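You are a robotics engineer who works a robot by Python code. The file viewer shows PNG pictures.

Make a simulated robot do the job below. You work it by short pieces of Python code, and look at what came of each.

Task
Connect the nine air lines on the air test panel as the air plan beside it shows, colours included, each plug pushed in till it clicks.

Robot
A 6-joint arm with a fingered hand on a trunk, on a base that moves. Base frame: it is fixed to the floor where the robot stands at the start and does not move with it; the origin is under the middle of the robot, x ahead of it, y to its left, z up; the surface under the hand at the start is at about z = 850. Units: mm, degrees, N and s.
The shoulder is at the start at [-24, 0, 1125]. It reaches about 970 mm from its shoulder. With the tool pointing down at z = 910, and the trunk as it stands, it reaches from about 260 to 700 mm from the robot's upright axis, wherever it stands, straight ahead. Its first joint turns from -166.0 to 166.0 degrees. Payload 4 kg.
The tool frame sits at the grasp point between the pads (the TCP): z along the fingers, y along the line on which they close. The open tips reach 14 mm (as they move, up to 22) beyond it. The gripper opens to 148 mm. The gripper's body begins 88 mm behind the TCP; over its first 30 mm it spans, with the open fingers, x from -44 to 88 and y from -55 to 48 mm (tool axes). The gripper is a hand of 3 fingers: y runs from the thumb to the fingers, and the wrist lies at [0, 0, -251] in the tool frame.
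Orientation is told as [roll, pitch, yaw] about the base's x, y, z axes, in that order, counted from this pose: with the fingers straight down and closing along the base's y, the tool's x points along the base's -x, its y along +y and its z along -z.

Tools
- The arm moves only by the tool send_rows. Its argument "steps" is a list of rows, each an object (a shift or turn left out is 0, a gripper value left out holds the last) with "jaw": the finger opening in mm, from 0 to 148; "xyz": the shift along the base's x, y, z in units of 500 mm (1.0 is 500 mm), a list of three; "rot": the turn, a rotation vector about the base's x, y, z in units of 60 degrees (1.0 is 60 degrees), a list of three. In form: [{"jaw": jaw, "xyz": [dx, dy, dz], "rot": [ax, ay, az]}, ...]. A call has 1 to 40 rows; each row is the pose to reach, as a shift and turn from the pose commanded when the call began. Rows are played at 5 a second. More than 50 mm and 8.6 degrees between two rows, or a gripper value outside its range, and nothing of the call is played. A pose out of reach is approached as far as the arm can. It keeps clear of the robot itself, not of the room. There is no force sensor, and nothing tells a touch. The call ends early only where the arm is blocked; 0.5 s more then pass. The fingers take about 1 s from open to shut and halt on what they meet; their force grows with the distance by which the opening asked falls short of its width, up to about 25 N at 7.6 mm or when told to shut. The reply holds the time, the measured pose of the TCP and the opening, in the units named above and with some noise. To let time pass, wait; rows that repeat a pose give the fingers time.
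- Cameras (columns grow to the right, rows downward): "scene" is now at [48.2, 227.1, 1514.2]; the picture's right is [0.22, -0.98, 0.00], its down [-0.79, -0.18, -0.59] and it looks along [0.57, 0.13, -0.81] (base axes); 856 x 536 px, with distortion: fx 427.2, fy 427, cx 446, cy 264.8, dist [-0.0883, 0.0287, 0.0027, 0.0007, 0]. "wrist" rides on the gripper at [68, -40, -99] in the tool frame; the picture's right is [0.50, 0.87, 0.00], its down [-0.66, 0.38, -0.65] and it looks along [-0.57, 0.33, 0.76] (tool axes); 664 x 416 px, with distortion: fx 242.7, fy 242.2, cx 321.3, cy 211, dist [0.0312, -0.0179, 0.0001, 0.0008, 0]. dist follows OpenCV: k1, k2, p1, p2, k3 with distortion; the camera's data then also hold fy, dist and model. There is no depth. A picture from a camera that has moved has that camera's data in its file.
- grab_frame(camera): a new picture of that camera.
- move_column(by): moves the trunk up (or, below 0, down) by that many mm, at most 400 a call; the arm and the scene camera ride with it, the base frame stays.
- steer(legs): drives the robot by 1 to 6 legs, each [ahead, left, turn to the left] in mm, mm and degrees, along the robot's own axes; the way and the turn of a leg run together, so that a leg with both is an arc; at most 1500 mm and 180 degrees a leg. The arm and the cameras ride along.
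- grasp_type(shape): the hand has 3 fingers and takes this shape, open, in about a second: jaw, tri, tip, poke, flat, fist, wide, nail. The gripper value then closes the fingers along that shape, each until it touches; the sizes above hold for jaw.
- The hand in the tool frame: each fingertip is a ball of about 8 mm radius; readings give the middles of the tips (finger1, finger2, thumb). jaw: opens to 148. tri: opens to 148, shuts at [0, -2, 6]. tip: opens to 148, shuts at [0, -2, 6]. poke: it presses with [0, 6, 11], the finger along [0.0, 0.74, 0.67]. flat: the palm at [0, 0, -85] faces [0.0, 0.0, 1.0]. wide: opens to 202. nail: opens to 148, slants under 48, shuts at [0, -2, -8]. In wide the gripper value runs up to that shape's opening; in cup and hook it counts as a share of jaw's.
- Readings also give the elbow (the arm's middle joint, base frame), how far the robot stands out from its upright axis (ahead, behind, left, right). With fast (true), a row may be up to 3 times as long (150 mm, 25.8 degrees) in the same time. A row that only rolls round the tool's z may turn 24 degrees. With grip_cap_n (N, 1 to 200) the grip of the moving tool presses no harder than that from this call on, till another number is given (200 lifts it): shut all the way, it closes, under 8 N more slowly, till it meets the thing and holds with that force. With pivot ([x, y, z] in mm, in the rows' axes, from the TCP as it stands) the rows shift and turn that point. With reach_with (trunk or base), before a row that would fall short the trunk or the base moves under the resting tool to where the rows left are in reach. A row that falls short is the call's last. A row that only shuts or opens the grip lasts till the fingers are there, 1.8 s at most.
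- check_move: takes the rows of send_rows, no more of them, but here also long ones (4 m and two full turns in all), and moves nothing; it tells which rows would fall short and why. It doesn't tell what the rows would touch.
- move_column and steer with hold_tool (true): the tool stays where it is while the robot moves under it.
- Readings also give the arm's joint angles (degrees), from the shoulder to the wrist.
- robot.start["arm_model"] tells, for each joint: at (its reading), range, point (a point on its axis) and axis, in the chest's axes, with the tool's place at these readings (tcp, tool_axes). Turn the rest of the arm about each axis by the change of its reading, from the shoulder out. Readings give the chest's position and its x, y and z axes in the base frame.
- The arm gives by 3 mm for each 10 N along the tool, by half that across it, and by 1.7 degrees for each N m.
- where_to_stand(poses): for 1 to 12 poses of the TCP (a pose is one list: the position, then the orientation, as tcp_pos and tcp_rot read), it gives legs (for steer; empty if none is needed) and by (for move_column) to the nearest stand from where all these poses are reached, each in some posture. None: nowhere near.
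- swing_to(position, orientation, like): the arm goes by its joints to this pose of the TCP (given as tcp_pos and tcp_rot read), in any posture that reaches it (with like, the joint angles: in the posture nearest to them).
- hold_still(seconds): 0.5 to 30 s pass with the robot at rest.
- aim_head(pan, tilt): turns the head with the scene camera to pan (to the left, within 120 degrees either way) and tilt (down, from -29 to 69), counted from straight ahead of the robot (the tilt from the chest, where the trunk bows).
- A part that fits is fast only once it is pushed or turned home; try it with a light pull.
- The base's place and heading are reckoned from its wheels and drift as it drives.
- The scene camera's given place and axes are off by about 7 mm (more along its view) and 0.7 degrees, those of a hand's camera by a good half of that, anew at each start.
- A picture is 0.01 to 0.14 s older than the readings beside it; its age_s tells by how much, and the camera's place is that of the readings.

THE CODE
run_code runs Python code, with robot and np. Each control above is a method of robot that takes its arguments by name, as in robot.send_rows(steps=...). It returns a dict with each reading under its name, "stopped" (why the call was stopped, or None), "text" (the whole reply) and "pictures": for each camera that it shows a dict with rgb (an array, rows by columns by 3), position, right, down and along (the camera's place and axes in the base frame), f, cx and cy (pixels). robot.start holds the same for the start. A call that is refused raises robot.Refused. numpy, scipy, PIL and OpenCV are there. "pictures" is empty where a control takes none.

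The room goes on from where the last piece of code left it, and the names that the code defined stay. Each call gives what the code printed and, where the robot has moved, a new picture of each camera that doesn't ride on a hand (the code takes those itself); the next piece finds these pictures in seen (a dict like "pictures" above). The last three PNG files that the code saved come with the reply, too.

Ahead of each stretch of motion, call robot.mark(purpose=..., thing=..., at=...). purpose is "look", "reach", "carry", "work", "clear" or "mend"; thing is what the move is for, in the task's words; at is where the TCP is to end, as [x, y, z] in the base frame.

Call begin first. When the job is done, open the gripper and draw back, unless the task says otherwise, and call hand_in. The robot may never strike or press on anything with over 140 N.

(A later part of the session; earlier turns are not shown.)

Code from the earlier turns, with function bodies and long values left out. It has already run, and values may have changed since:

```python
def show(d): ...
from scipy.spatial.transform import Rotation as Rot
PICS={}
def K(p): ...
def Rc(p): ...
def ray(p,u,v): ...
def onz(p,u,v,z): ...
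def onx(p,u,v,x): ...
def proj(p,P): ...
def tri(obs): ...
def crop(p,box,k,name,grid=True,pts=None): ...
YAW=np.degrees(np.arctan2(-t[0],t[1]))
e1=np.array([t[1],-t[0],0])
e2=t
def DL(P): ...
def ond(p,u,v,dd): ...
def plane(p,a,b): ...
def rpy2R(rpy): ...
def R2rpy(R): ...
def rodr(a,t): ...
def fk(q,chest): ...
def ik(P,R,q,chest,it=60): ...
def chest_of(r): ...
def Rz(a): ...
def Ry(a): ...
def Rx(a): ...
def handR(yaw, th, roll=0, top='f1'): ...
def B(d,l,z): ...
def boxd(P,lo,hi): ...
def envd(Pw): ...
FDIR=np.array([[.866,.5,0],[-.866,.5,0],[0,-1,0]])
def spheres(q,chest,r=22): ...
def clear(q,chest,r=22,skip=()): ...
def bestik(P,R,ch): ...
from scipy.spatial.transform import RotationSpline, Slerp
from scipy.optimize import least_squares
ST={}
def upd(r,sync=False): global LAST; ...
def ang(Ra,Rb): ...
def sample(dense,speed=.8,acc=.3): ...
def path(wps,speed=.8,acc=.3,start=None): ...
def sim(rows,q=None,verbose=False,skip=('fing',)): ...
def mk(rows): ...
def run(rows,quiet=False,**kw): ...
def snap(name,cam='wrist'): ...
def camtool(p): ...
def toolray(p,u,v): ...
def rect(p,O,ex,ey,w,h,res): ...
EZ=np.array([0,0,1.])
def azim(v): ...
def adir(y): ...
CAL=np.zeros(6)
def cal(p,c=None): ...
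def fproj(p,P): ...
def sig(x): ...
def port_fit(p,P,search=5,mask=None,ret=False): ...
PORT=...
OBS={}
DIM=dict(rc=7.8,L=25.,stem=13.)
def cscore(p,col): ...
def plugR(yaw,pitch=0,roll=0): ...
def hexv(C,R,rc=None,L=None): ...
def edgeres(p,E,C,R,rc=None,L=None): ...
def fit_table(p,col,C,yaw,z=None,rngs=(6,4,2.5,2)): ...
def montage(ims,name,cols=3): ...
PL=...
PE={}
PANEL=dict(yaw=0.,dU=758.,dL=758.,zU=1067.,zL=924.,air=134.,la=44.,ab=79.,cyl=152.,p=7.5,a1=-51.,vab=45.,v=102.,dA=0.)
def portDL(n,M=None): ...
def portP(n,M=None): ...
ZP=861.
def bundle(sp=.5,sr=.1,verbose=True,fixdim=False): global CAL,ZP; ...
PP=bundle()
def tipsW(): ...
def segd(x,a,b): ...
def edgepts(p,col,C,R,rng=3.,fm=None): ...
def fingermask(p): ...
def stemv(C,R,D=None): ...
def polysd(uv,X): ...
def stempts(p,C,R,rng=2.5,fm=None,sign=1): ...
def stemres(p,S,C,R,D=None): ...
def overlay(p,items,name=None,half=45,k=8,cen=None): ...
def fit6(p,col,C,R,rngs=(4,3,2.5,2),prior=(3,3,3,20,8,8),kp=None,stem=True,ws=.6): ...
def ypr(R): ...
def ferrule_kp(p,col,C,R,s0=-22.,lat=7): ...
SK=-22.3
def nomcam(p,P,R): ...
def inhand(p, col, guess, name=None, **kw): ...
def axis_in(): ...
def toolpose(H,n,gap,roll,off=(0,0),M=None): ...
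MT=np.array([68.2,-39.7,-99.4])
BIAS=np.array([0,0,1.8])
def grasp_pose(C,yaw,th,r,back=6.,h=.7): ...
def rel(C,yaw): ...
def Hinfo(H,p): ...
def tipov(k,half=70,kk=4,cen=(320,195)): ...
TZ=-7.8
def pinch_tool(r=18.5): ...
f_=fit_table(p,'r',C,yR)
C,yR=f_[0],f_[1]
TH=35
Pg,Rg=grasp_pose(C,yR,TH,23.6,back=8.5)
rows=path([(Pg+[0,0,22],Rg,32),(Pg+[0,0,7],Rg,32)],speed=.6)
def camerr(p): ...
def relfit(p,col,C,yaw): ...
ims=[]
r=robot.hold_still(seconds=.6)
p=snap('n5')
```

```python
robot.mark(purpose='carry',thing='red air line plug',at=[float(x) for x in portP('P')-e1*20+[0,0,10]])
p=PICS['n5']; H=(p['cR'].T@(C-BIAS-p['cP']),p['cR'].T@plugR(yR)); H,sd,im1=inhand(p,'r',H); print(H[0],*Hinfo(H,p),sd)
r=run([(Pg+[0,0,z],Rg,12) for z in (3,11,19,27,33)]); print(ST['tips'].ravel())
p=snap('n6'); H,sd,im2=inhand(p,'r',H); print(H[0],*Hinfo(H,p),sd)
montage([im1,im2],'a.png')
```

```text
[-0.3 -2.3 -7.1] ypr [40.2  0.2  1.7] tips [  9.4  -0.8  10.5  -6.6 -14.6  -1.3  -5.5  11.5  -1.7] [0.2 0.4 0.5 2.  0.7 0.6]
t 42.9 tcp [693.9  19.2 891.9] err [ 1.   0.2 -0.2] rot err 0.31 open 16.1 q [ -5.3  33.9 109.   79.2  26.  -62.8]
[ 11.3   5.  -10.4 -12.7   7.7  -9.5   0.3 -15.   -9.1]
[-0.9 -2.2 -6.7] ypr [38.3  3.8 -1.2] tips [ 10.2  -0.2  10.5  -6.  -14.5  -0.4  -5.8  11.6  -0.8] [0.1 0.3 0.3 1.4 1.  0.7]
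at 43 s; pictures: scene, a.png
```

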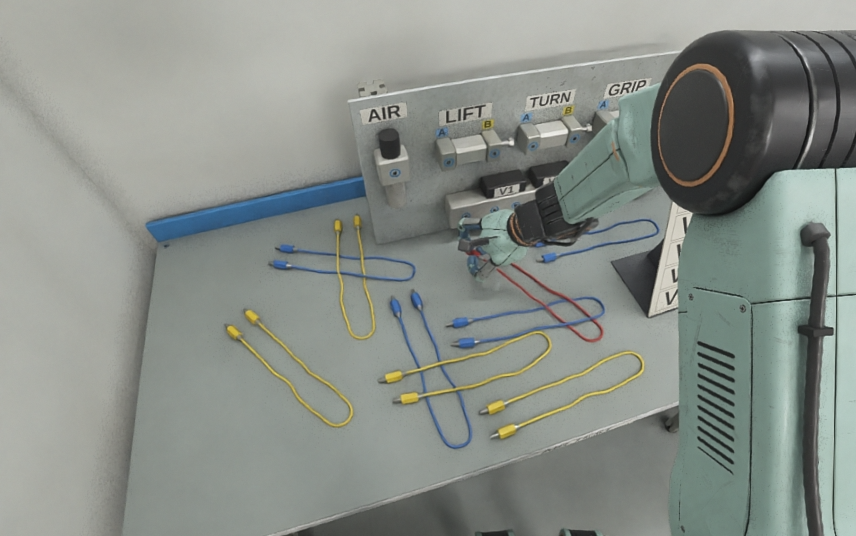

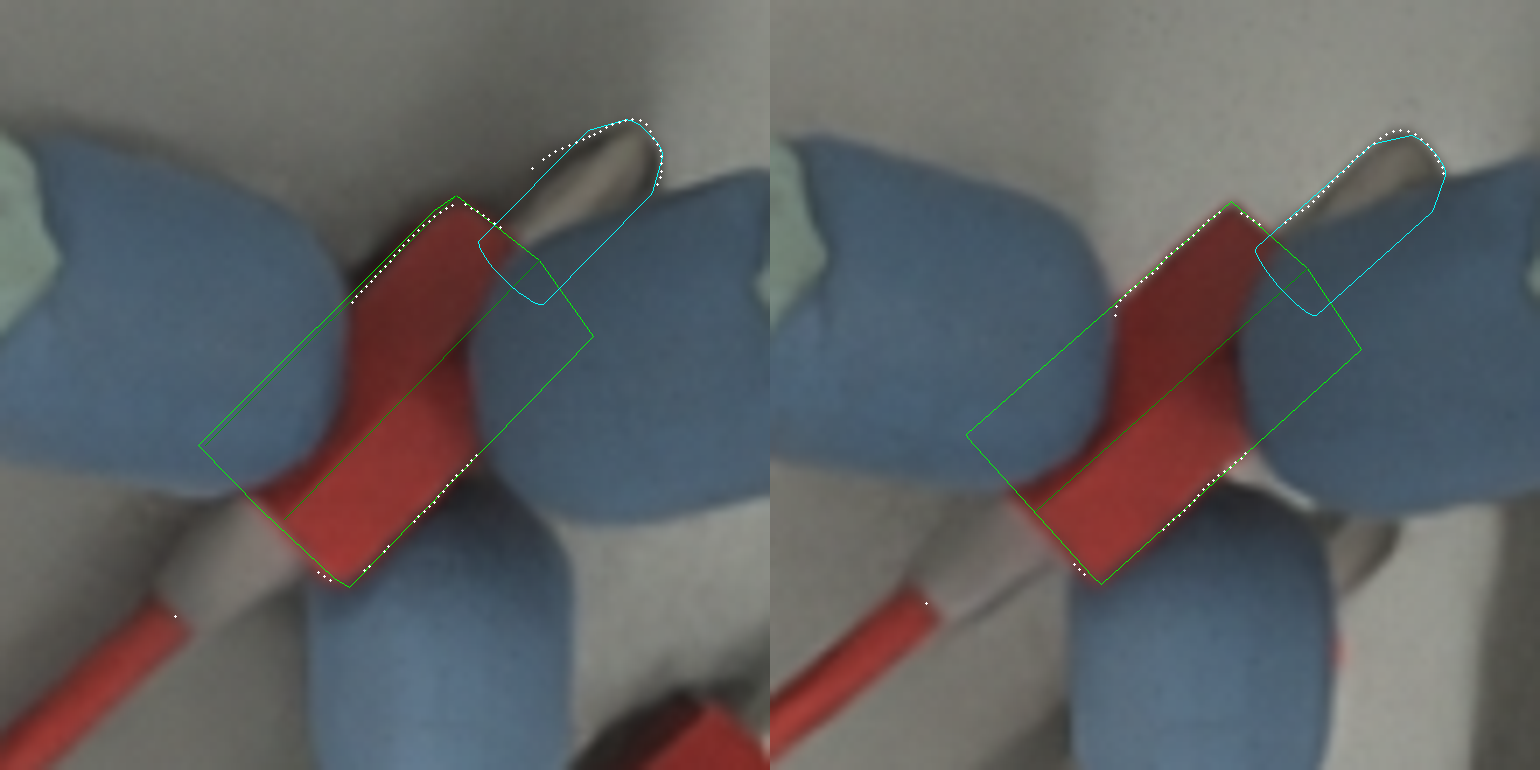

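```python
def add_ports(k,search=4,thr=.72):
    p=cal(PICS[k]); fm=fingermask(p); I=p['rgb'].astype(int)
    for n in PORT:
        P=portP(n); v=P-p['position']
        if v@p['along']<20 or (v@e1)/np.linalg.norm(v)<.3: continue
        uv=fproj(p,P)[0]
        if not(14<uv[0]<650 and 14<uv[1]<402) or np.linalg.norm(v)>450: continue
        Q,sc,x,sd=port_fit(p,P,search,ret=True)
        if sc>.83 and abs(x[3]-8.7)<.55 and sd<10: OBS[k,n]=fproj(p,Q)[0]; RAD[k,n]=(x[3],np.linalg.norm(v))
RAD={}
for k in ('w5','i0','n0','n1','g3','g4','n6'): add_ports(k)
print({k:np.round(v,2).tolist() for k,v in RAD.items()})
PX={}
def add_plug(n,k,col,C,yaw,close=True):
    p=cal(PICS[k]); f=fit_table(p,col,np.r_[C[:2],ZP],yaw,rngs=(4,2.5,2))
    if f is None or len(f[2])<15: return
    PE[n,k]=f
    if close:
        R_=plugR(f[1]); PX[n,k]=(stempts(p,f[0],R_),ferrule_kp(p,col,f[0],R_))
for (n,k),f in list(PE.items()): add_plug(n,k,PL[n][0],f[0],f[1],close=False)
for k in ('w5','t0','t2'): add_plug('R1',k,'r',PP['R1'],PP['R1'][2])
for k in ('n0','n2'): add_plug('R1c',k,'r',C,yR)
for n in ('B2','B3a','B3b'): add_plug(n,'i0','b',PP[n],PP[n][2],close=False)
def bundle(sp=.6,sr=.12,verbose=True):
    global CAL,ZP,SK
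    keys=list(PANEL); pn=sorted({n for n,k in PE}); ks=sorted({k for k,n in OBS}|{k for n,k in PE})
    p0=[np.mean([np.r_[f[0][:2],f[1]] for (m,k),f in PE.items() if m==n],0) for n in pn]
    x0=np.r_[CAL,ZP,DIM['rc'],DIM['L'],DIM['stem'],SK,[PANEL[k] for k in keys],np.ravel(p0),np.zeros(6*len(ks))]
    o1=11+len(keys); o2=o1+3*len(pn)
    def f(x,parts=False):
        M=dict(zip(keys,x[11:o1])); cams={k:cal(PICS[k],x[:6]+x[o2+6*i:o2+6*i+6]) for i,k in enumerate(ks)}; D=dict(DIM,L=x[8],stem=x[9])
        r1=np.concatenate([(fproj(cams[k],portP(n,M))[0]-uv)/.2 for (k,n),uv in OBS.items()])
        r2=[]
        for (n,k),f_ in PE.items():
            v=x[o1+3*pn.index(n):][:3]; c=np.r_[v[:2],x[6]]; R_=plugR(v[2]); r2.append(edgeres(cams[k],f_[2],c,R_,x[7],x[8])/1.5)
            if (n,k) in PX:
                S,kp=PX[n,k]; r2.append(stemres(cams[k],S,c,R_,D)/2.5); r2.append((fproj(cams[k],c+R_[:,0]*x[10])[0]-kp)/.4)
        r2=np.concatenate(r2)
        r3=(x[o2:].reshape(-1,6)/[sp,sp,sp,sr,sr,sr]).ravel()
        r4=np.r_[x[:6]/[3,3,4,.4,.4,.4],(x[6:o1]-x0[6:o1])/20,(x[6]-859.3)/1.]
        if parts: return r1*.2,r2*1.5,x[o2:].reshape(-1,6)
        return np.r_[r1,r2,r3,r4]
    s_=least_squares(f,x0,loss='soft_l1',f_scale=1.5,max_nfev=15); x=s_.x; sd=np.sqrt(np.diag(np.linalg.pinv(s_.jac.T@s_.jac)))
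    CAL=x[:6].copy(); ZP=x[6]; PANEL.update(zip(keys,map(float,x[11:o1]))); DIM['rc'],DIM['L'],DIM['stem'],SK=map(float,x[7:11])
    r1,r2,dl=f(x,True)
    with np.printoptions(precision=2):
        print('CAL',CAL,'sd',sd[:6]); print('zp,rc,L,stem,SK',x[6:11],sd[6:11]); print({k:(round(PANEL[k],2),round(float(s),2)) for k,s in zip(keys,sd[11:o1])}); print('rms',r1.std(),r2.std())
        if verbose:
            for k,d in zip(ks,dl): print(k,d)
    return {n:x[o1+3*i:][:3] for i,n in enumerate(pn)}
PP=bundle(); TIP=DIM['L']/2+DIM['stem']
for k in ('n2','n4','n5','n6'):
    p=PICS[k]; H_,sd,im=inhand(p,'r',H if k!='n2' else (p['cR'].T@(C-BIAS-p['cP']),p['cR'].T@plugR(yR))); print(k,H_[0],*Hinfo(H_,p))
```

```text
{('i0', 'P'): [8.81, 160.1], ('n0', '1A'): [8.62, 188.79], ('n0', '1B'): [8.7, 211.25], ('n0', '2A'): [8.66, 248.51], ('n1', '1A'): [8.63, 188.81], ('n1', '1B'): [8.65, 211.29], ('n1', '2A'): [8.63, 248.56], ('n6', '1B'): [8.65, 205.45]}
CAL [ 0.4   0.85 -0.13  0.16  0.22  0.17] sd [0.69 0.76 1.21 0.13 0.14 0.23]
zp,rc,L,stem,SK [859.92   7.91  24.98  14.16 -22.32] [0.95 0.04 0.16 0.33 0.22]
{'yaw': (-0.64, 0.34), 'dU': (755.22, 1.06), 'dL': (755.36, 0.85), 'zU': (1068.92, 1.15), 'zL': (928.54, 1.11), 'air': (134.39, 0.95), 'la': (44.23, 1.0), 'ab': (80.06, 0.64), 'cyl': (149.67, 0.64), 'p': (9.36, 0.94), 'a1': (-48.69, 1.01), 'vab': (43.85, 0.18), 'v': (99.92, 0.37), 'dA': (-0.29, 0.45)}
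rms 0.1242850343699578 0.3818017621847169
i0 [-0.17  0.12  0.72 -0.01  0.62  0.09]
n0 [ 0.06  0.32  0.34 -0.11 -0.01 -0.03]
n1 [-0.06  0.22  0.02 -0.11 -0.02 -0.02]
n2 [-0.14 -0.42  0.14  0.27 -0.04  0.01]
n6 [-0.21 -0.1   0.14  0.1  -0.21  0.04]
t0 [ 0.13 -0.17 -0.    0.09  0.07  0.02]
t2 [ 0.01  0.3  -0.   -0.17  0.01 -0.01]
w1 [ 0.15  0.08 -0.2  -0.04 -0.05  0.06]
w2 [-0.14  0.07 -0.28 -0.04 -0.09  0.03]
w3 [ 0.16 -0.19 -0.4   0.15 -0.01 -0.12]
w4 [-0.02 -0.06 -0.26 -0.08  0.01 -0.07]
w5 [ 0.18 -0.07  0.02  0.05  0.12 -0.01]
n2 [-3.1 -2.3 -6. ] ypr [39.   0.5  5.4] tips [ 21.6  -0.5  17.   -7.9 -20.6  -3.1  -7.4  20.   -3.2]
n4 [-1.1 -1.4 -6.1] ypr [40.  -0.2 -0.9] tips [  9.2  -2.7  11.9  -6.9 -13.5  -0.4  -6.3  12.5  -1.6]
n5 [-1.  -1.8 -6.4] ypr [40.1 -0.4  0.6] tips [  9.1  -0.1  11.4  -6.7 -13.9  -0.6  -5.6  12.2  -1. ]
n6 [-1.3 -1.9 -6.4] ypr [38.2  2.8 -3.3] tips [ 10.    0.3  11.   -5.9 -14.   -0.1  -5.8  12.1  -0.5]
at 43 s; pictures: none, as the robot has not moved
```

```python
def theta_of(H): return 90-np.degrees(np.arccos(H[1][2,0]))
print(theta_of(H))
P0=Pg+[0,0,33]
r=run([(P0,Rg,6)]*4,grip_cap_n=13); print(ST['tips'].ravel())
p=snap('n7'); H7,sd,im2=inhand(p,'r',H,rngs=(7,5,3,2.5,2),prior=(3,3,3,20,15,8)); print(H7[0],*Hinfo(H7,p),sd,theta_of(H7)); im2.save('a.png')
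```

```text
31.197421601615552
t 44.0 tcp [694.1  19.3 891.8] err [ 1.1  0.3 -0.3] rot err 0.31 open 13.3 q [ -5.3  33.9 109.   79.2  26.  -62.8]
[  7.3   4.5 -12.  -11.4   8.1  -8.    0.  -14.9  -8.5]
[-1.3 -1.3 -5. ] ypr [39.1 -0.6 -5. ] tips [  4.3  -0.8  11.6  -5.2 -13.1   0.   -6.5  12.5  -0.5] [0.1 0.2 0.4 1.6 0.7 0.5] 35.598781344014796
at 44 s; pictures: scene, a.png
```

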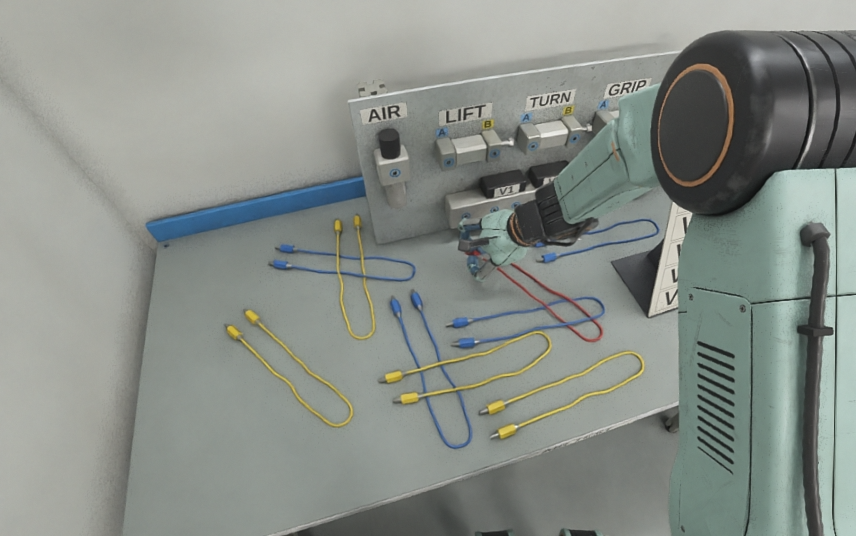

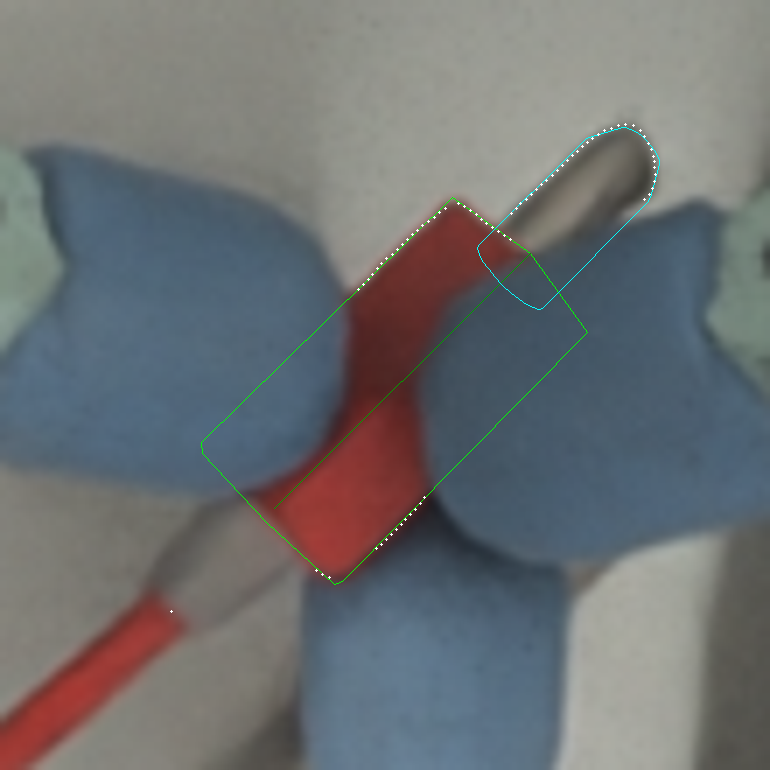

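```python
H=H7
r=run([(P0,Rg,0)]*4,grip_cap_n=20); print(ST['tips'].ravel())
p=snap('n8'); H8,sd,im2=inhand(p,'r',H,rngs=(7,5,3,2.5,2),prior=(3,3,3,20,15,8)); print(H8[0],*Hinfo(H8,p),sd,theta_of(H8)); im2.save('a.png'); crop(p,(180,100,560,300),4,'b.png')
```

```text
t 45.2 tcp [694.1  19.3 891.8] err [ 1.1  0.3 -0.3] rot err 0.31 open 12.1 q [ -5.3  33.9 109.   79.2  26.  -62.8]
[  5.5   4.4 -13.2 -11.4   8.1  -8.    0.  -14.9  -8.5]
[-1.6 -0.9 -4.2] ypr [39.1 -1.7 -4.5] tips [  1.7  -1.   12.5  -5.6 -12.6   0.7  -6.9  13.1   0.1] [0.1 0.2 0.4 1.5 0.7 0.4] 36.72817581211857
at 45 s; pictures: scene, a.png, b.png
```

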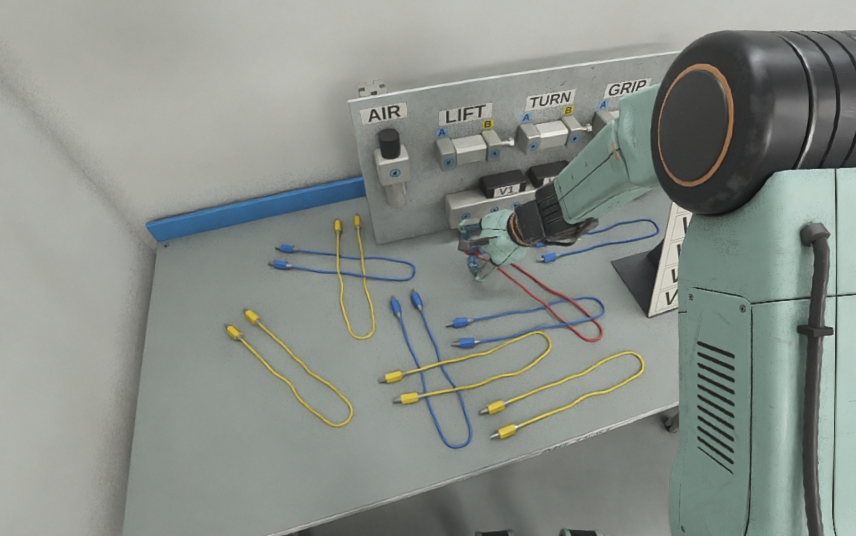

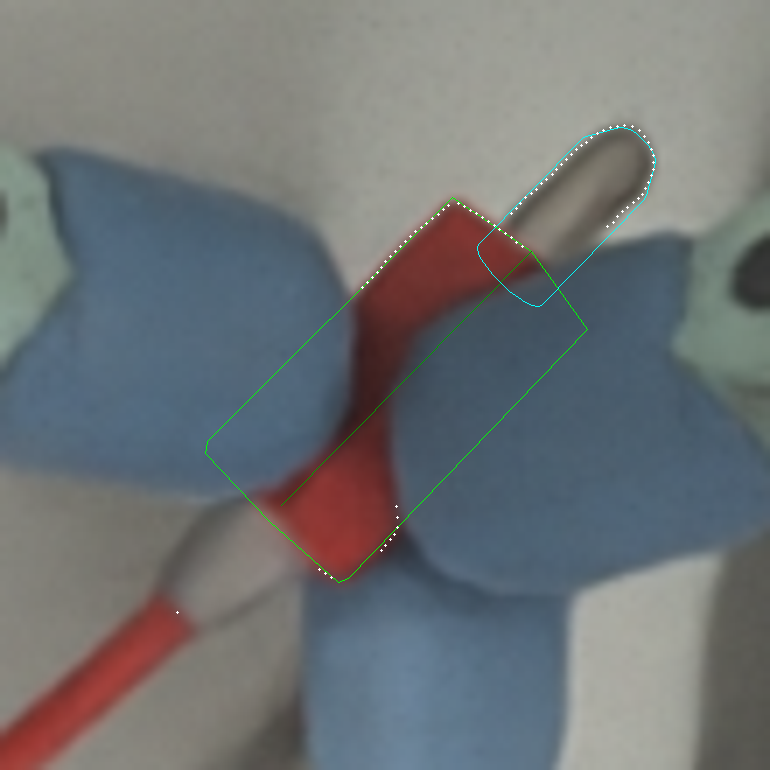

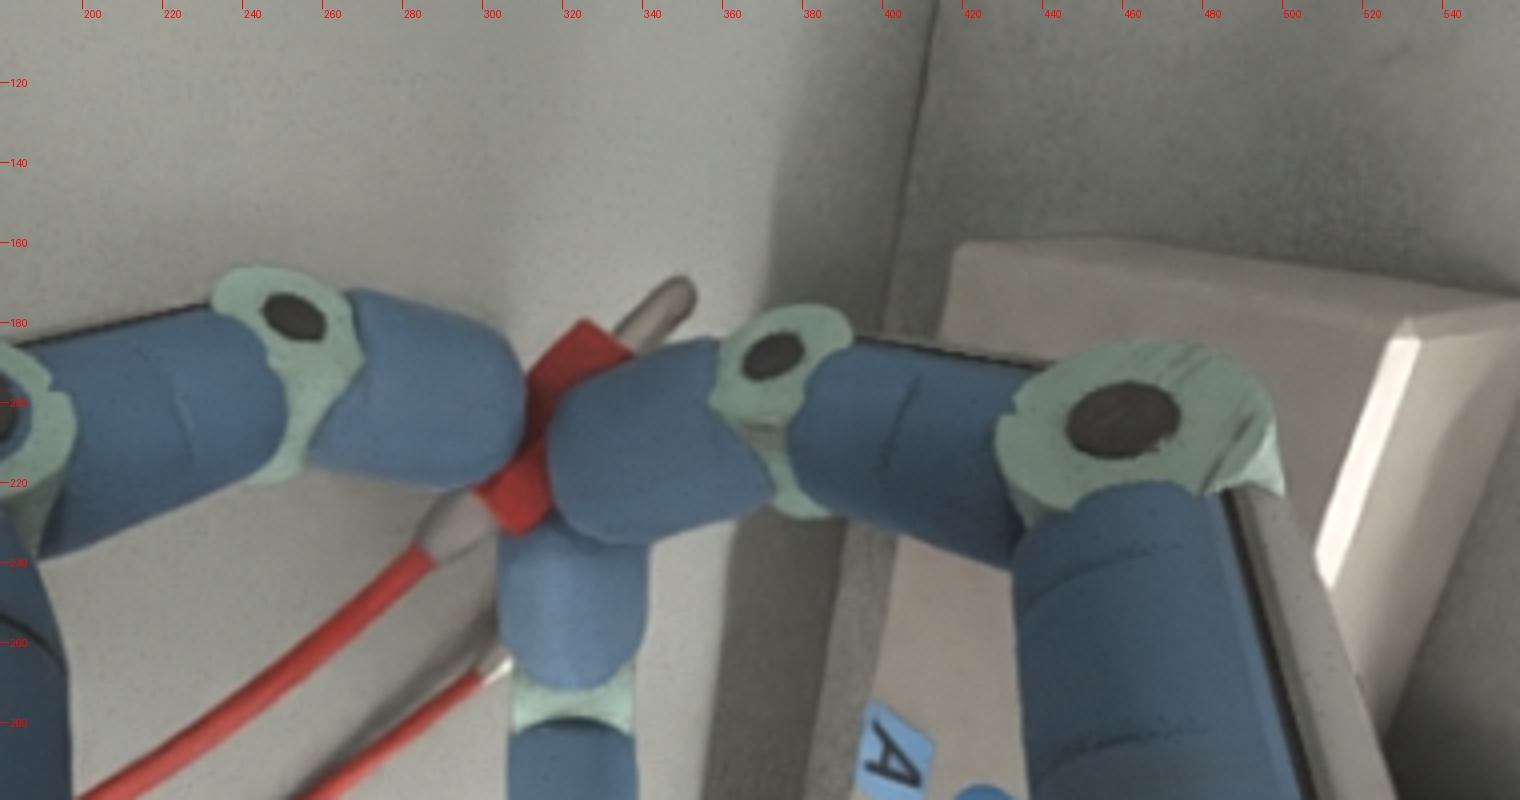

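```python
H=H8
def plugframe(H):
    ah=H[1][:,0]; uh=-np.array([0,0,1.])+ah*ah[2]; uh/=np.linalg.norm(uh); return np.c_[ah,np.cross(uh,ah),uh]
q=nomcam(PICS['n8'],np.zeros(3),np.eye(3)); n_=np.array([.5,-.866,0])
for uv in ((372.7,188.3),(460,204)):
    o,d=ray(q,*uv); X=o+d*(9-o@n_)/(d@n_)-9*n_; print('joint',X,(X-H[0])@plugframe(H))
q=cal(PICS['i0']); pP=portP('P')
for n,uv in (('face top left',(345.5,70)),('face bottom left',(313.5,113)),('valve top front left',(493,149)),('valve bottom left',(446,159)),('valve top right',(577,255))):
    print(n,[DL(ond(q,*uv,dd)-pP) for dd in (755.4,760,765)])
q3=cal(PICS['w3']); 
print('valve top front left',DL(tri([(q,493,149),(q3,408.5,267.5)])[0]-pP),'back',DL(tri([(q,529,98),(q3,426,268)])[0]-pP))
print('cyl top',DL(ond(q3,582,223,755.3)-portP('LA')),DL(ond(q3,570,249.5,755.3)-portP('LA')),'reg',DL(ond(q3,636,138,755)-portP('AIR')),DL(ond(q3,549,133,755)-portP('AIR')))
PD=755.3
for ro in (-12,-18,-25):
    P_,R_t=toolpose(H,'P',20,ro); rows=path([(P_-BIAS,R_t)]); print(ro,DL(P_)); sim(rows)
```

```text
joint [ 25.4  14.7 -21.3] [14.8 -0.5 32.4]
joint [ 45.   26.  -45.2] [18.6 -0.9 65.1]
face top left [array([-0.1, 29. , 27.7]), array([ 4.5, 29.3, 21.5]), array([ 9.5, 29.7, 14.9])]
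face bottom left [array([ -0.1,  29.6, -27.1]), array([  4.5,  30. , -36.4]), array([  9.5,  30.4, -46.5])]
valve top front left [array([ -0.1, -37.5,  60.4]), array([  4.5, -40.9,  56.1]), array([  9.5, -44.7,  51.4])]
valve bottom left [array([ -0.1, -36.6,  36.8]), array([  4.5, -39.9,  31.1]), array([  9.5, -43.6,  25. ])]
valve top right [array([  -0.1, -113.2,   57.9]), array([   4.5, -120.9,   53.5]), array([   9.5, -129.3,   48.6])]
valve top front left [ 10.5 -45.6  51.1] back [ 40.6 -43.7  53.7]
cyl top [-0.4  8.7 17. ] [-0.4 -9.9 17.7] reg [ -1.4 -24.2  22.2] [ -1.4 -23.8 -21.3]
-12 [712.8  10.3 926.3]
rows 8 end q [ -9.7  29.  114.1 117.7  14.2 -56.4] max dq 7 max err 0.0 clear (45, 'cyl', 'cam', 7)
-18 [712.8  10.5 926.4]
rows 9 end q [ -7.2  29.9 113.5 108.6  20.2 -45.9] max dq 4 max err 0.0 clear (45, 'cyl', 'cam', 8)
-25 [712.8  10.8 926.5]
rows 9 end q [ -4.4  31.4 112.6 103.3  27.4 -38.9] max dq 3 max err 0.0 clear (45, 'cyl', 'cam', 8)
at 45 s; pictures: none, as the robot has not moved
```

```python
robot.mark(purpose='mend',thing='red air line plug (set down to grip with the slimmer shape)',at=[float(x) for x in Pg])
r=run([(Pg+[0,0,z],Rg,0) for z in (24,12,3,0)]+[(Pg+[0,0,0],Rg,32)])
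rows=path([(Pg+[0,0,25]-adir(yR)*5,Rg,40),(Pg+[0,0,52]-adir(yR)*14,handR(yR,40),90)]); run(rows,grip_cap_n=200)
r=robot.grasp_type(shape='jaw'); upd(r); ST['jaw']=148.
TZ=6.
p=cal(snap('j0')); f_=fit_table(p,'r',C,yR); C,yR=f_[0],f_[1]; print(DL(C),yR-YAW,len(f_[2]),f_[3])
overlay(p,[(f_[0],plugR(f_[1]),f_[2])],'a.png',half=70,k=7)
```

```text
t 47.2 tcp [692.8  17.8 860.7] err [-0.2 -1.2  1.6] rot err 0.31 open 31.7 q [ -5.1  38.  108.5  86.5  25.6 -71. ]
t 48.3 tcp [681.9  11.5 913.2] err [-0.1  1.1  2.1] rot err 0.21 open 100.4 q [ -2.2  31.3 113.3  88.6  30.7 -73.9]
[691.4  16.9 859.8] 39.05980038571291 91 0.1891791457231636
at 49 s; pictures: scene, a.png
```

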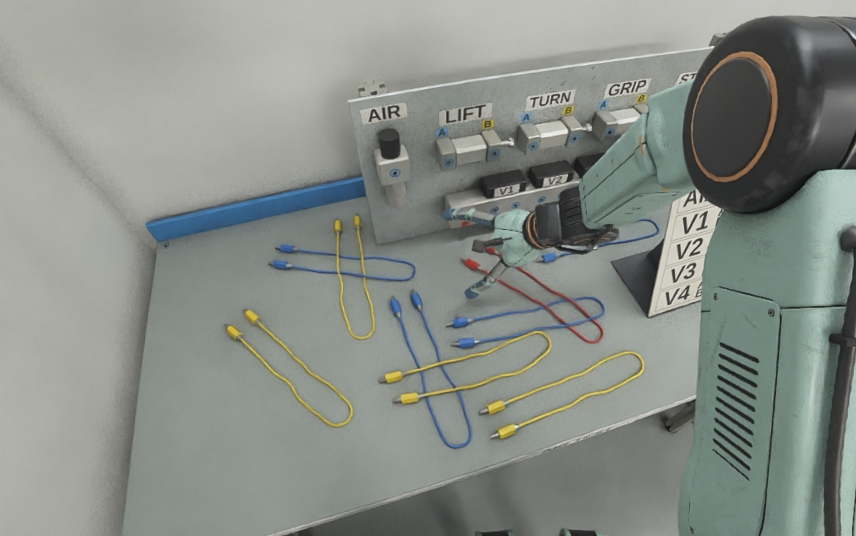

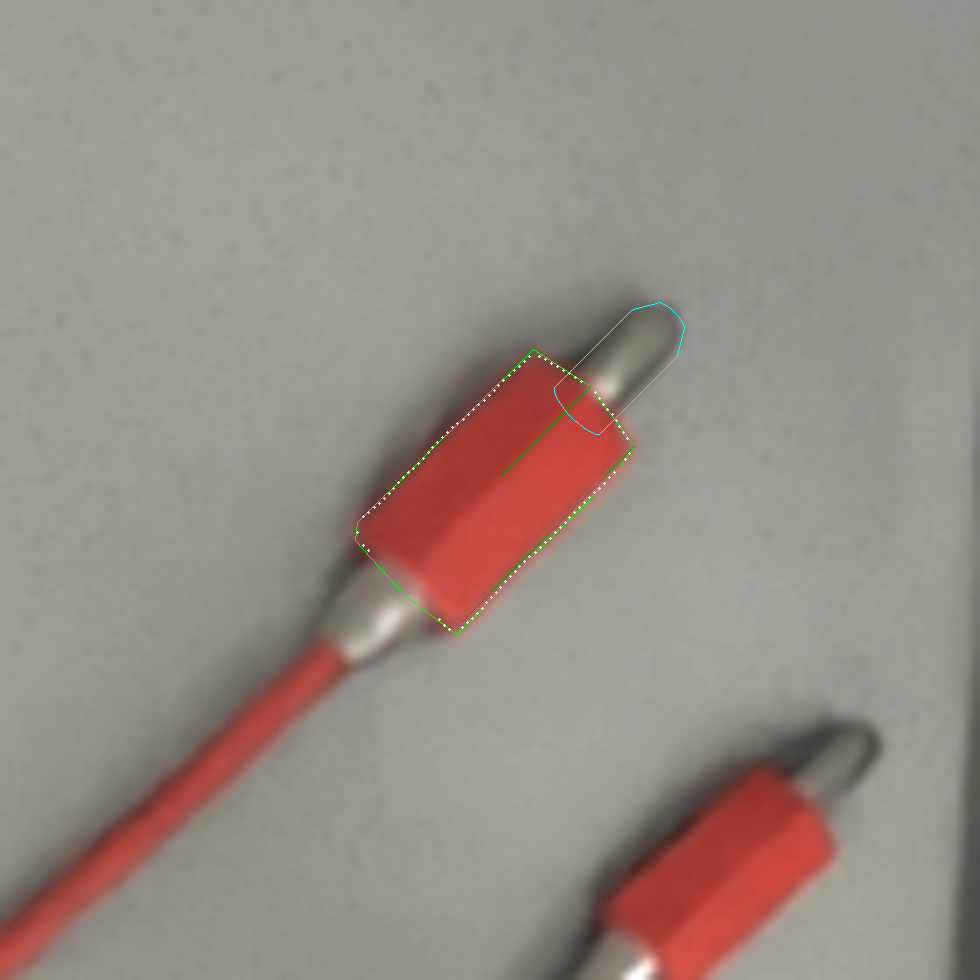

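```python
TH=40
Pg,Rg=grasp_pose(C,yR,TH,23.6,back=10)
robot.mark(purpose='reach',thing='red air line plug',at=[float(x) for x in Pg])
z0=(ST['cP']-Pg)
run([(Pg+z0*.9,Rg,70),(Pg+z0*.8,Rg,32),(Pg+z0*.7,Rg,32),(Pg+z0*.55,Rg,32),(Pg+[0,0,14],Rg,32),(Pg+[0,0,5],Rg,32),(Pg+[0,0,0],Rg,32)]); print(ST['tips'].ravel(),'\n',rel(C,yR).ravel())
ims=[]; p=snap('j1'); ims.append(overlay(nomcam(p,p['cP']+BIAS,p['cR']),[(C,plugR(yR))],half=60,k=6))
r=run([(Pg+[0,0,-2],Rg,32),(Pg+[0,0,-2.8],Rg,22),(Pg+[0,0,-3.6],Rg,12),(Pg+[0,0,-3.6],Rg,12),(Pg+[0,0,-3.6],Rg,12)],grip_cap_n=8); print(ST['tips'].ravel(),'\n',rel(C,yR).ravel())
p=snap('j2'); H=(p['cR'].T@(C-BIAS-p['cP']),p['cR'].T@plugR(yR)); H,sd,im1=inhand(p,'r',H); print(H[0],*Hinfo(H,p),sd,theta_of(H)); ims.append(im1.resize((720,720))); montage(ims,'a.png')
```

```text
t 51.3 tcp [683.5  14.4 876.1] err [-4.1  0.5  5.1] rot err 0.79 open 46.9 q [ -2.4  36.9 111.1  91.9  31.4 -78.4]
[ 22.1  12.9   6.  -23.   13.1   6.   -0.3 -36.3   6.6] 
 [ 18.6  -0.1  24.9 -11.2 -22.8  -0.2 -14.7  31.3  -3.9]
t 53.3 tcp [688.2  13.7 868.7] err [ 0.6 -0.2  1.3] rot err 0.23 open 15.7 q [ -2.5  37.7 111.   94.7  31.  -81.6]
[  7.9   4.9   2.4 -10.2   7.9   5.2  -0.5 -15.1   5.3] 
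 [  3.8  -0.3  13.5  -5.2 -11.9   2.3  -7.5  12.8   0.2]
[-1.4 -1.   9.4] ypr [43.4 -1.2 -4.8] tips [  3.6  -0.8  12.5  -6.  -11.7   1.1  -6.4  13.2  -1. ] [0.2 0.3 0.4 1.7 0.7 0.5] 41.07273670914617
at 53 s; pictures: scene, a.png
```

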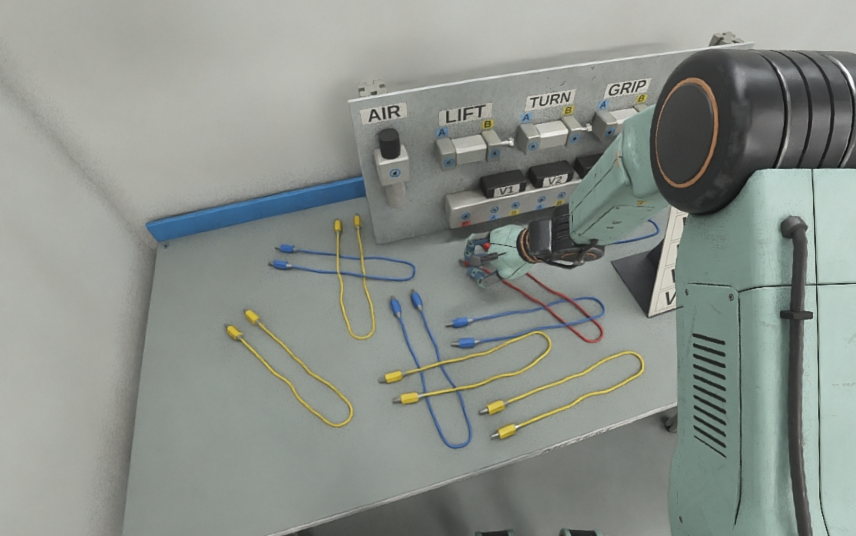

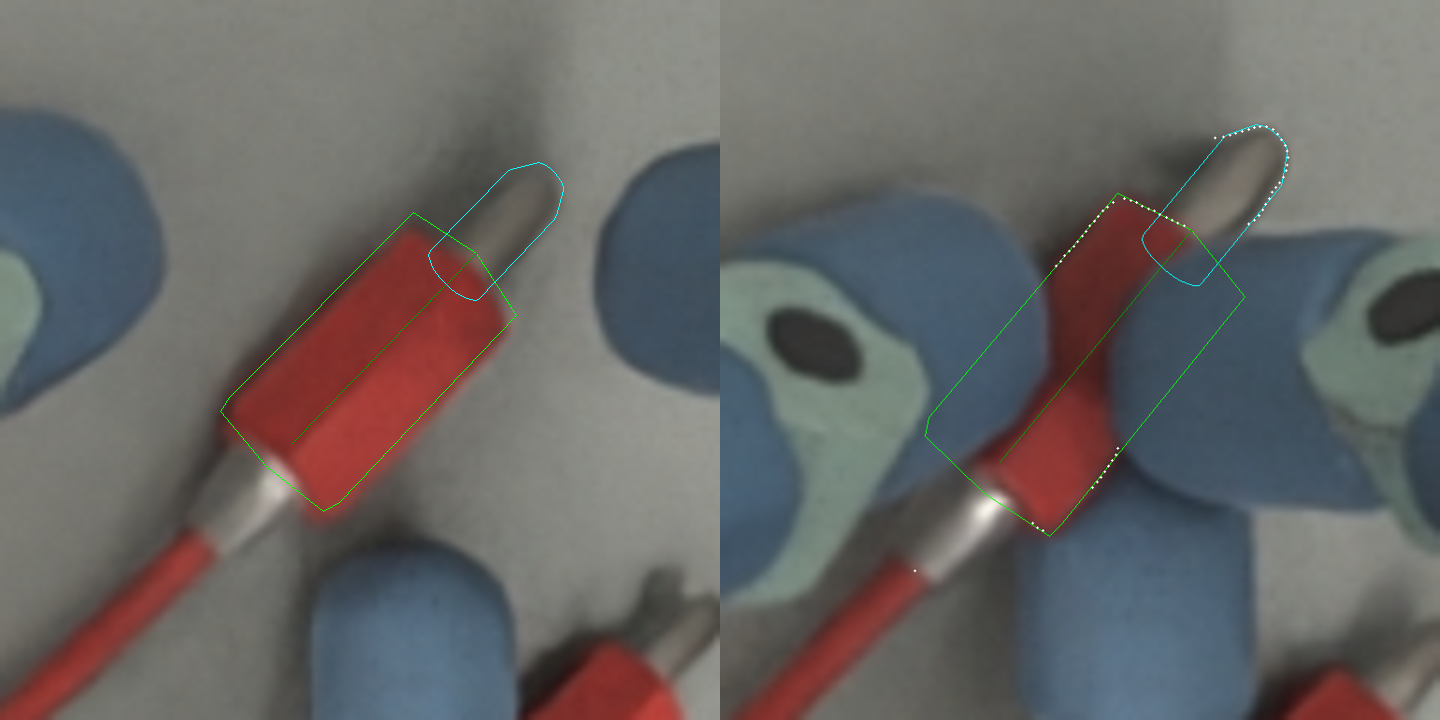

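```python
robot.mark(purpose='carry',thing='red air line plug',at=[float(x) for x in portP('P')-e1*20+[0,0,10]])
r=run([(Pg+[0,0,z],Rg,10) for z in (3,11,19,27,32)]); print(ST['tips'].ravel())
p=snap('j3'); H,sd,im1=inhand(p,'r',H); print(H[0],*Hinfo(H,p),sd,theta_of(H))
P0=Pg+[0,0,32]
if ST['open']>12:
    r=run([(P0,Rg,4)]*3,grip_cap_n=14); print(ST['tips'].ravel())
    p=snap('j4'); H,sd,im2=inhand(p,'r',H,rngs=(6,4,3,2.5,2),prior=(3,3,3,20,15,8)); print(H[0],*Hinfo(H,p),sd,theta_of(H))
montage([im1,im2],'a.png')
```

```text
t 54.7 tcp [687.2  13.1 904.1] err [-0.4 -0.8  1.1] rot err 0.15 open 14.6 q [ -2.6  33.  111.9  88.5  30.8 -74.3]
[  7.9   4.9   2.4 -10.1   4.9   5.4  -0.2 -12.4   3.7]
[-3.7 -3.2 11.9] ypr [40.7  1.5 -1.2] tips [  5.   -1.4  16.2  -5.5 -10.1   4.2  -6.1   9.9   5.4] [0.2 0.3 0.6 1.1 0.8 0.4] 38.46491032366779
t 55.6 tcp [687.3  13.  903.9] err [-0.4 -0.9  0.9] rot err 0.25 open 12.6 q [ -2.6  33.1 111.8  88.5  30.8 -74.3]
[  4.1   2.8   1.3  -9.9   7.    4.8  -0.1 -11.3   3.8]
[-2.6 -2.  11.8] ypr [44.9  3.9 -4. ] tips [  0.4  -0.8  13.3  -6.7 -10.8   4.6  -5.7   9.9   4.9] [0.2 0.3 0.5 1.9 0.8 0.5] 35.87554343065615
at 56 s; pictures: scene, a.png
```

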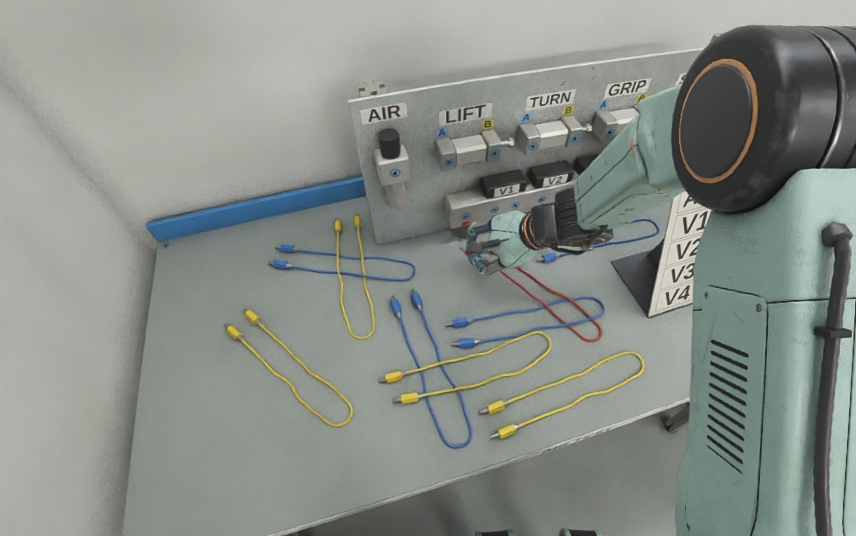

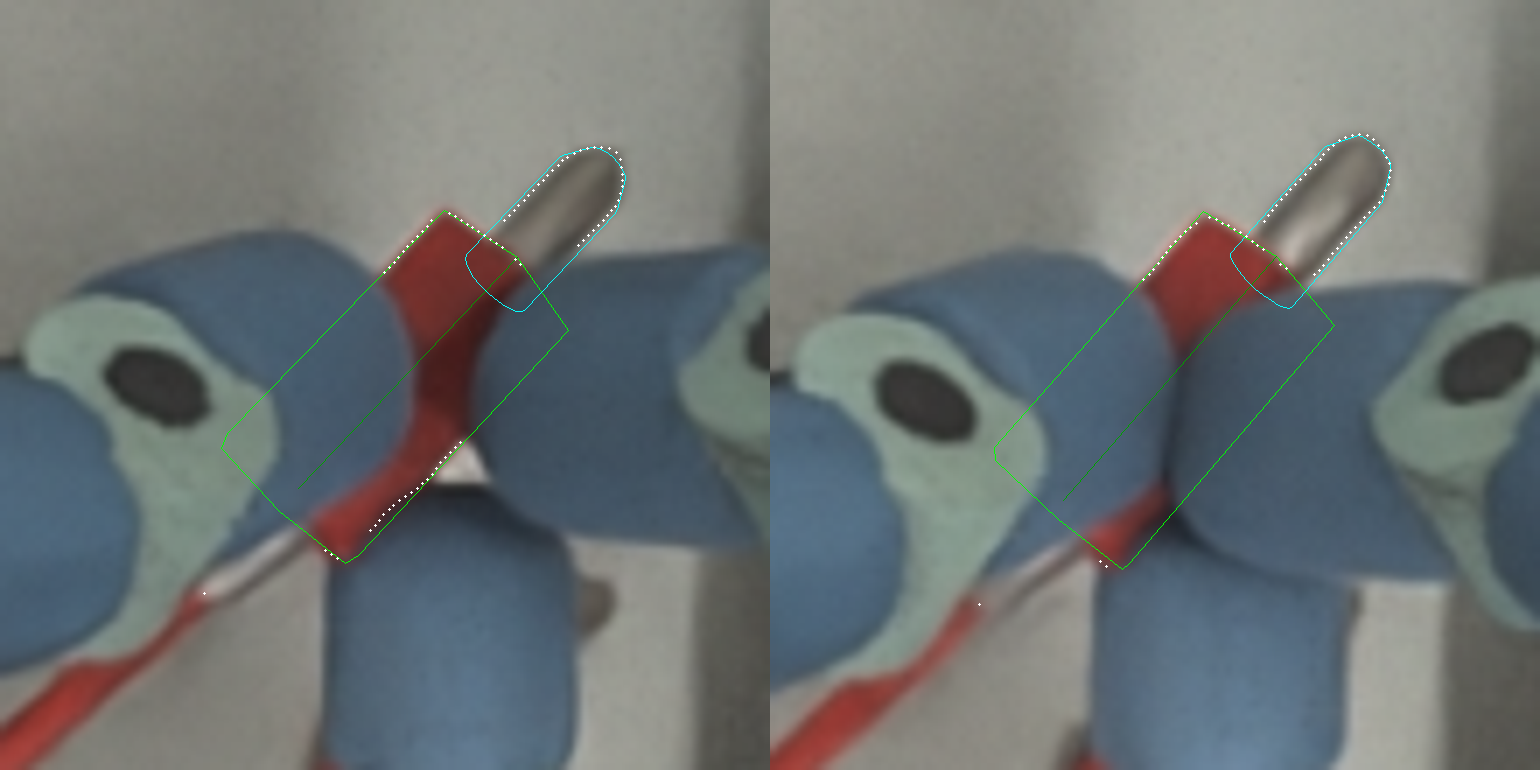

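```python
ro=-18
P_,R_t=toolpose(H,'P',14,ro); rows=path([(P_-BIAS-e1*8-[0,0,12],Slerp([0,1],Rot.from_matrix([ST['cR'],R_t]))(.75).as_matrix()),(P_-BIAS,R_t)],speed=.7); sim(rows); r=run(rows); print(ST['tips'].ravel())
p=snap('i1'); H2,sd,im=inhand(p,'r',H); print(H2[0],*Hinfo(H2,p),sd,theta_of(H2))
q=nomcam(p,p['cP']+BIAS,p['cR']); Q,sc,x,sdv=port_fit(q,portP('P'),4,ret=True); print('port',DL(Q-portP('P')),sc,np.round(x,2).tolist(),camerr(p))
overlay(q,[(p['cP']+BIAS+p['cR']@H2[0],p['cR']@H2[1]),(Q,None)],'a.png',half=70,k=7,cen=(330,180)); im.save('b.png')
```

```text
rows 10 end q [ -6.6  28.2 113.2 100.   19.9 -31.5] max dq 6 max err 0.0 clear (40, 'cyl', 'cam', 9)
t 57.9 tcp [711.3   6.7 939.4] err [0.8 1.2 2.1] rot err 0.45 open 11.9 q [ -6.5  27.9 113.6 100.8  20.1 -32.5]
[  4.1   2.8   1.3  -9.9   7.    4.8   0.6 -12.6   4.1]
[-0.9 -3.6  9.5] ypr [ 1.5  9.  25.9] tips [  2.1  -7.2   8.8  -7.  -12.8  -1.7  -3.7   7.6   6.4] [0.3 0.5 0.6 2.4 0.9 0.8] 27.830270993315978
port [-0.   0.  -0.6] 0.859932541847229 [-0.05, 0.64, 1.17, 8.65] [-1.2  0.4  1.8]
at 58 s; pictures: scene, a.png, b.png
```

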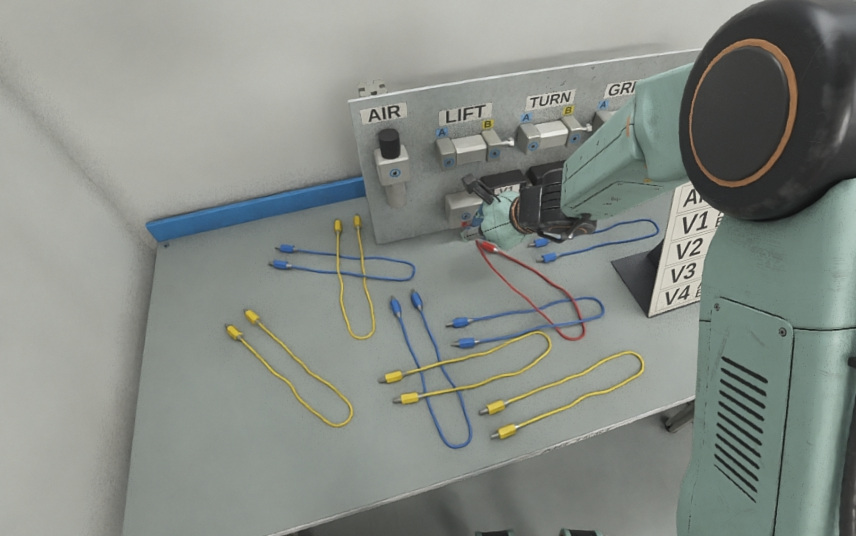

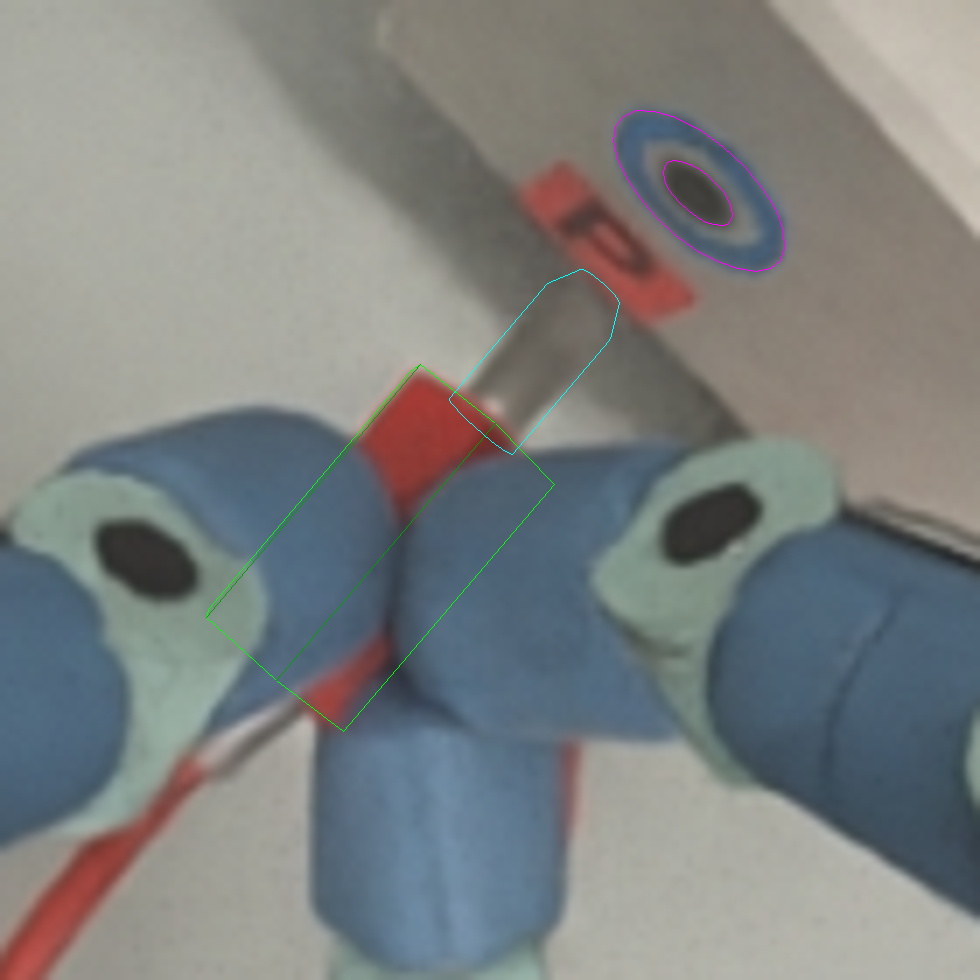

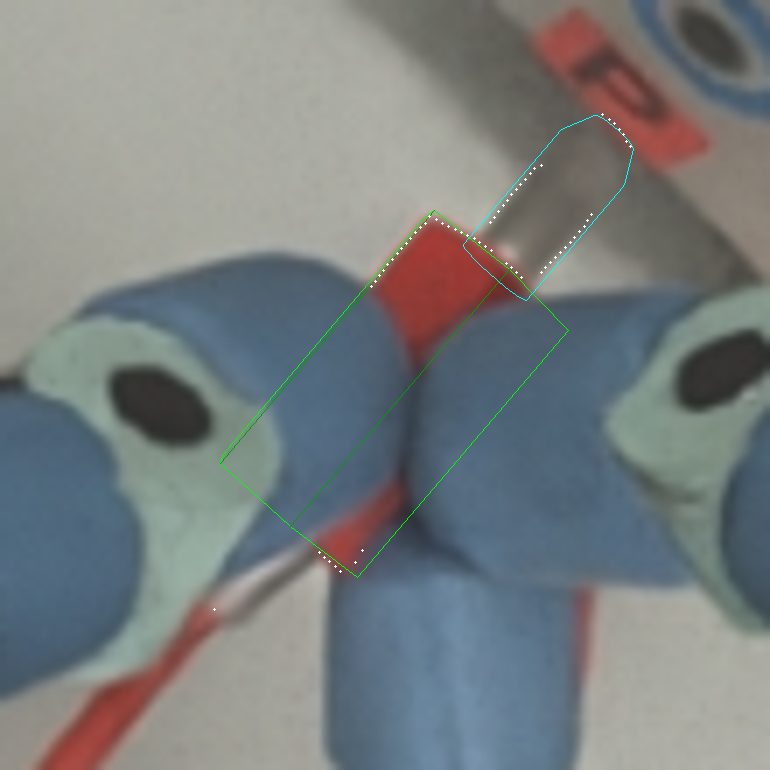

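```python
robot.mark(purpose='work',thing='red air line plug into port P',at=[float(x) for x in toolpose(H,'P',-14,ro)[0]])
off=(0,-.6); ims=[]
def stepview(n,H,off,name):
    p=snap(name); q=nomcam(p,p['cP']+BIAS,p['cR'])
    return overlay(q,[(p['cP']+BIAS+p['cR']@H[0],p['cR']@H[1]),(portP(n)+e2*off[0]+EZ*off[1],None)],half=45,k=6,cen=(328,175))
for gaps in ((8,4,2),(0,-2),(-4,-6)):
    run([(toolpose(H,'P',g,ro,off)[0]-BIAS,R_t,4) for g in gaps]); print(gaps[-1],ST['tips'].ravel()); ims.append(stepview('P',H,off,'i2_%d'%gaps[-1])); print(camerr(PICS['i2_%d'%gaps[-1]]))
    if DL(ST['P']-ST['cP'])[0]<-2: break
montage(ims,'a.png')
```

```text
t 59.0 tcp [722.3   5.1 937.6] err [-0.2 -0.3  0.9] rot err 0.48 open 11.9 q [ -6.8  29.2 111.   97.6  19.7 -29. ]
2 [  4.1   2.8   1.3  -9.9   7.    4.8   0.6 -12.6   4.1]
[-0.3 -0.8  0.7]
t 59.7 tcp [724.9   4.9 938.8] err [-1.5 -0.4  2.1] rot err 0.62 open 11.4 q [ -6.9  29.6 110.2  96.5  19.6 -27.8]
-2 [  4.1   2.8   1.3  -9.9   5.8   6.2  -0.4 -12.5   5.2]
[-0.2  0.4  1.7]
t 60.6 tcp [729.    4.5 938.4] err [-1.4 -0.8  1.7] rot err 0.33 open 10.4 q [ -6.9  29.9 109.5  94.9  19.5 -26.1]
-6 [  2.5   2.7   1.  -11.9   5.1   6.5  -0.4 -12.5   5.2]
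[-1.2 -0.6  1.4]
at 61 s; pictures: scene, a.png
```

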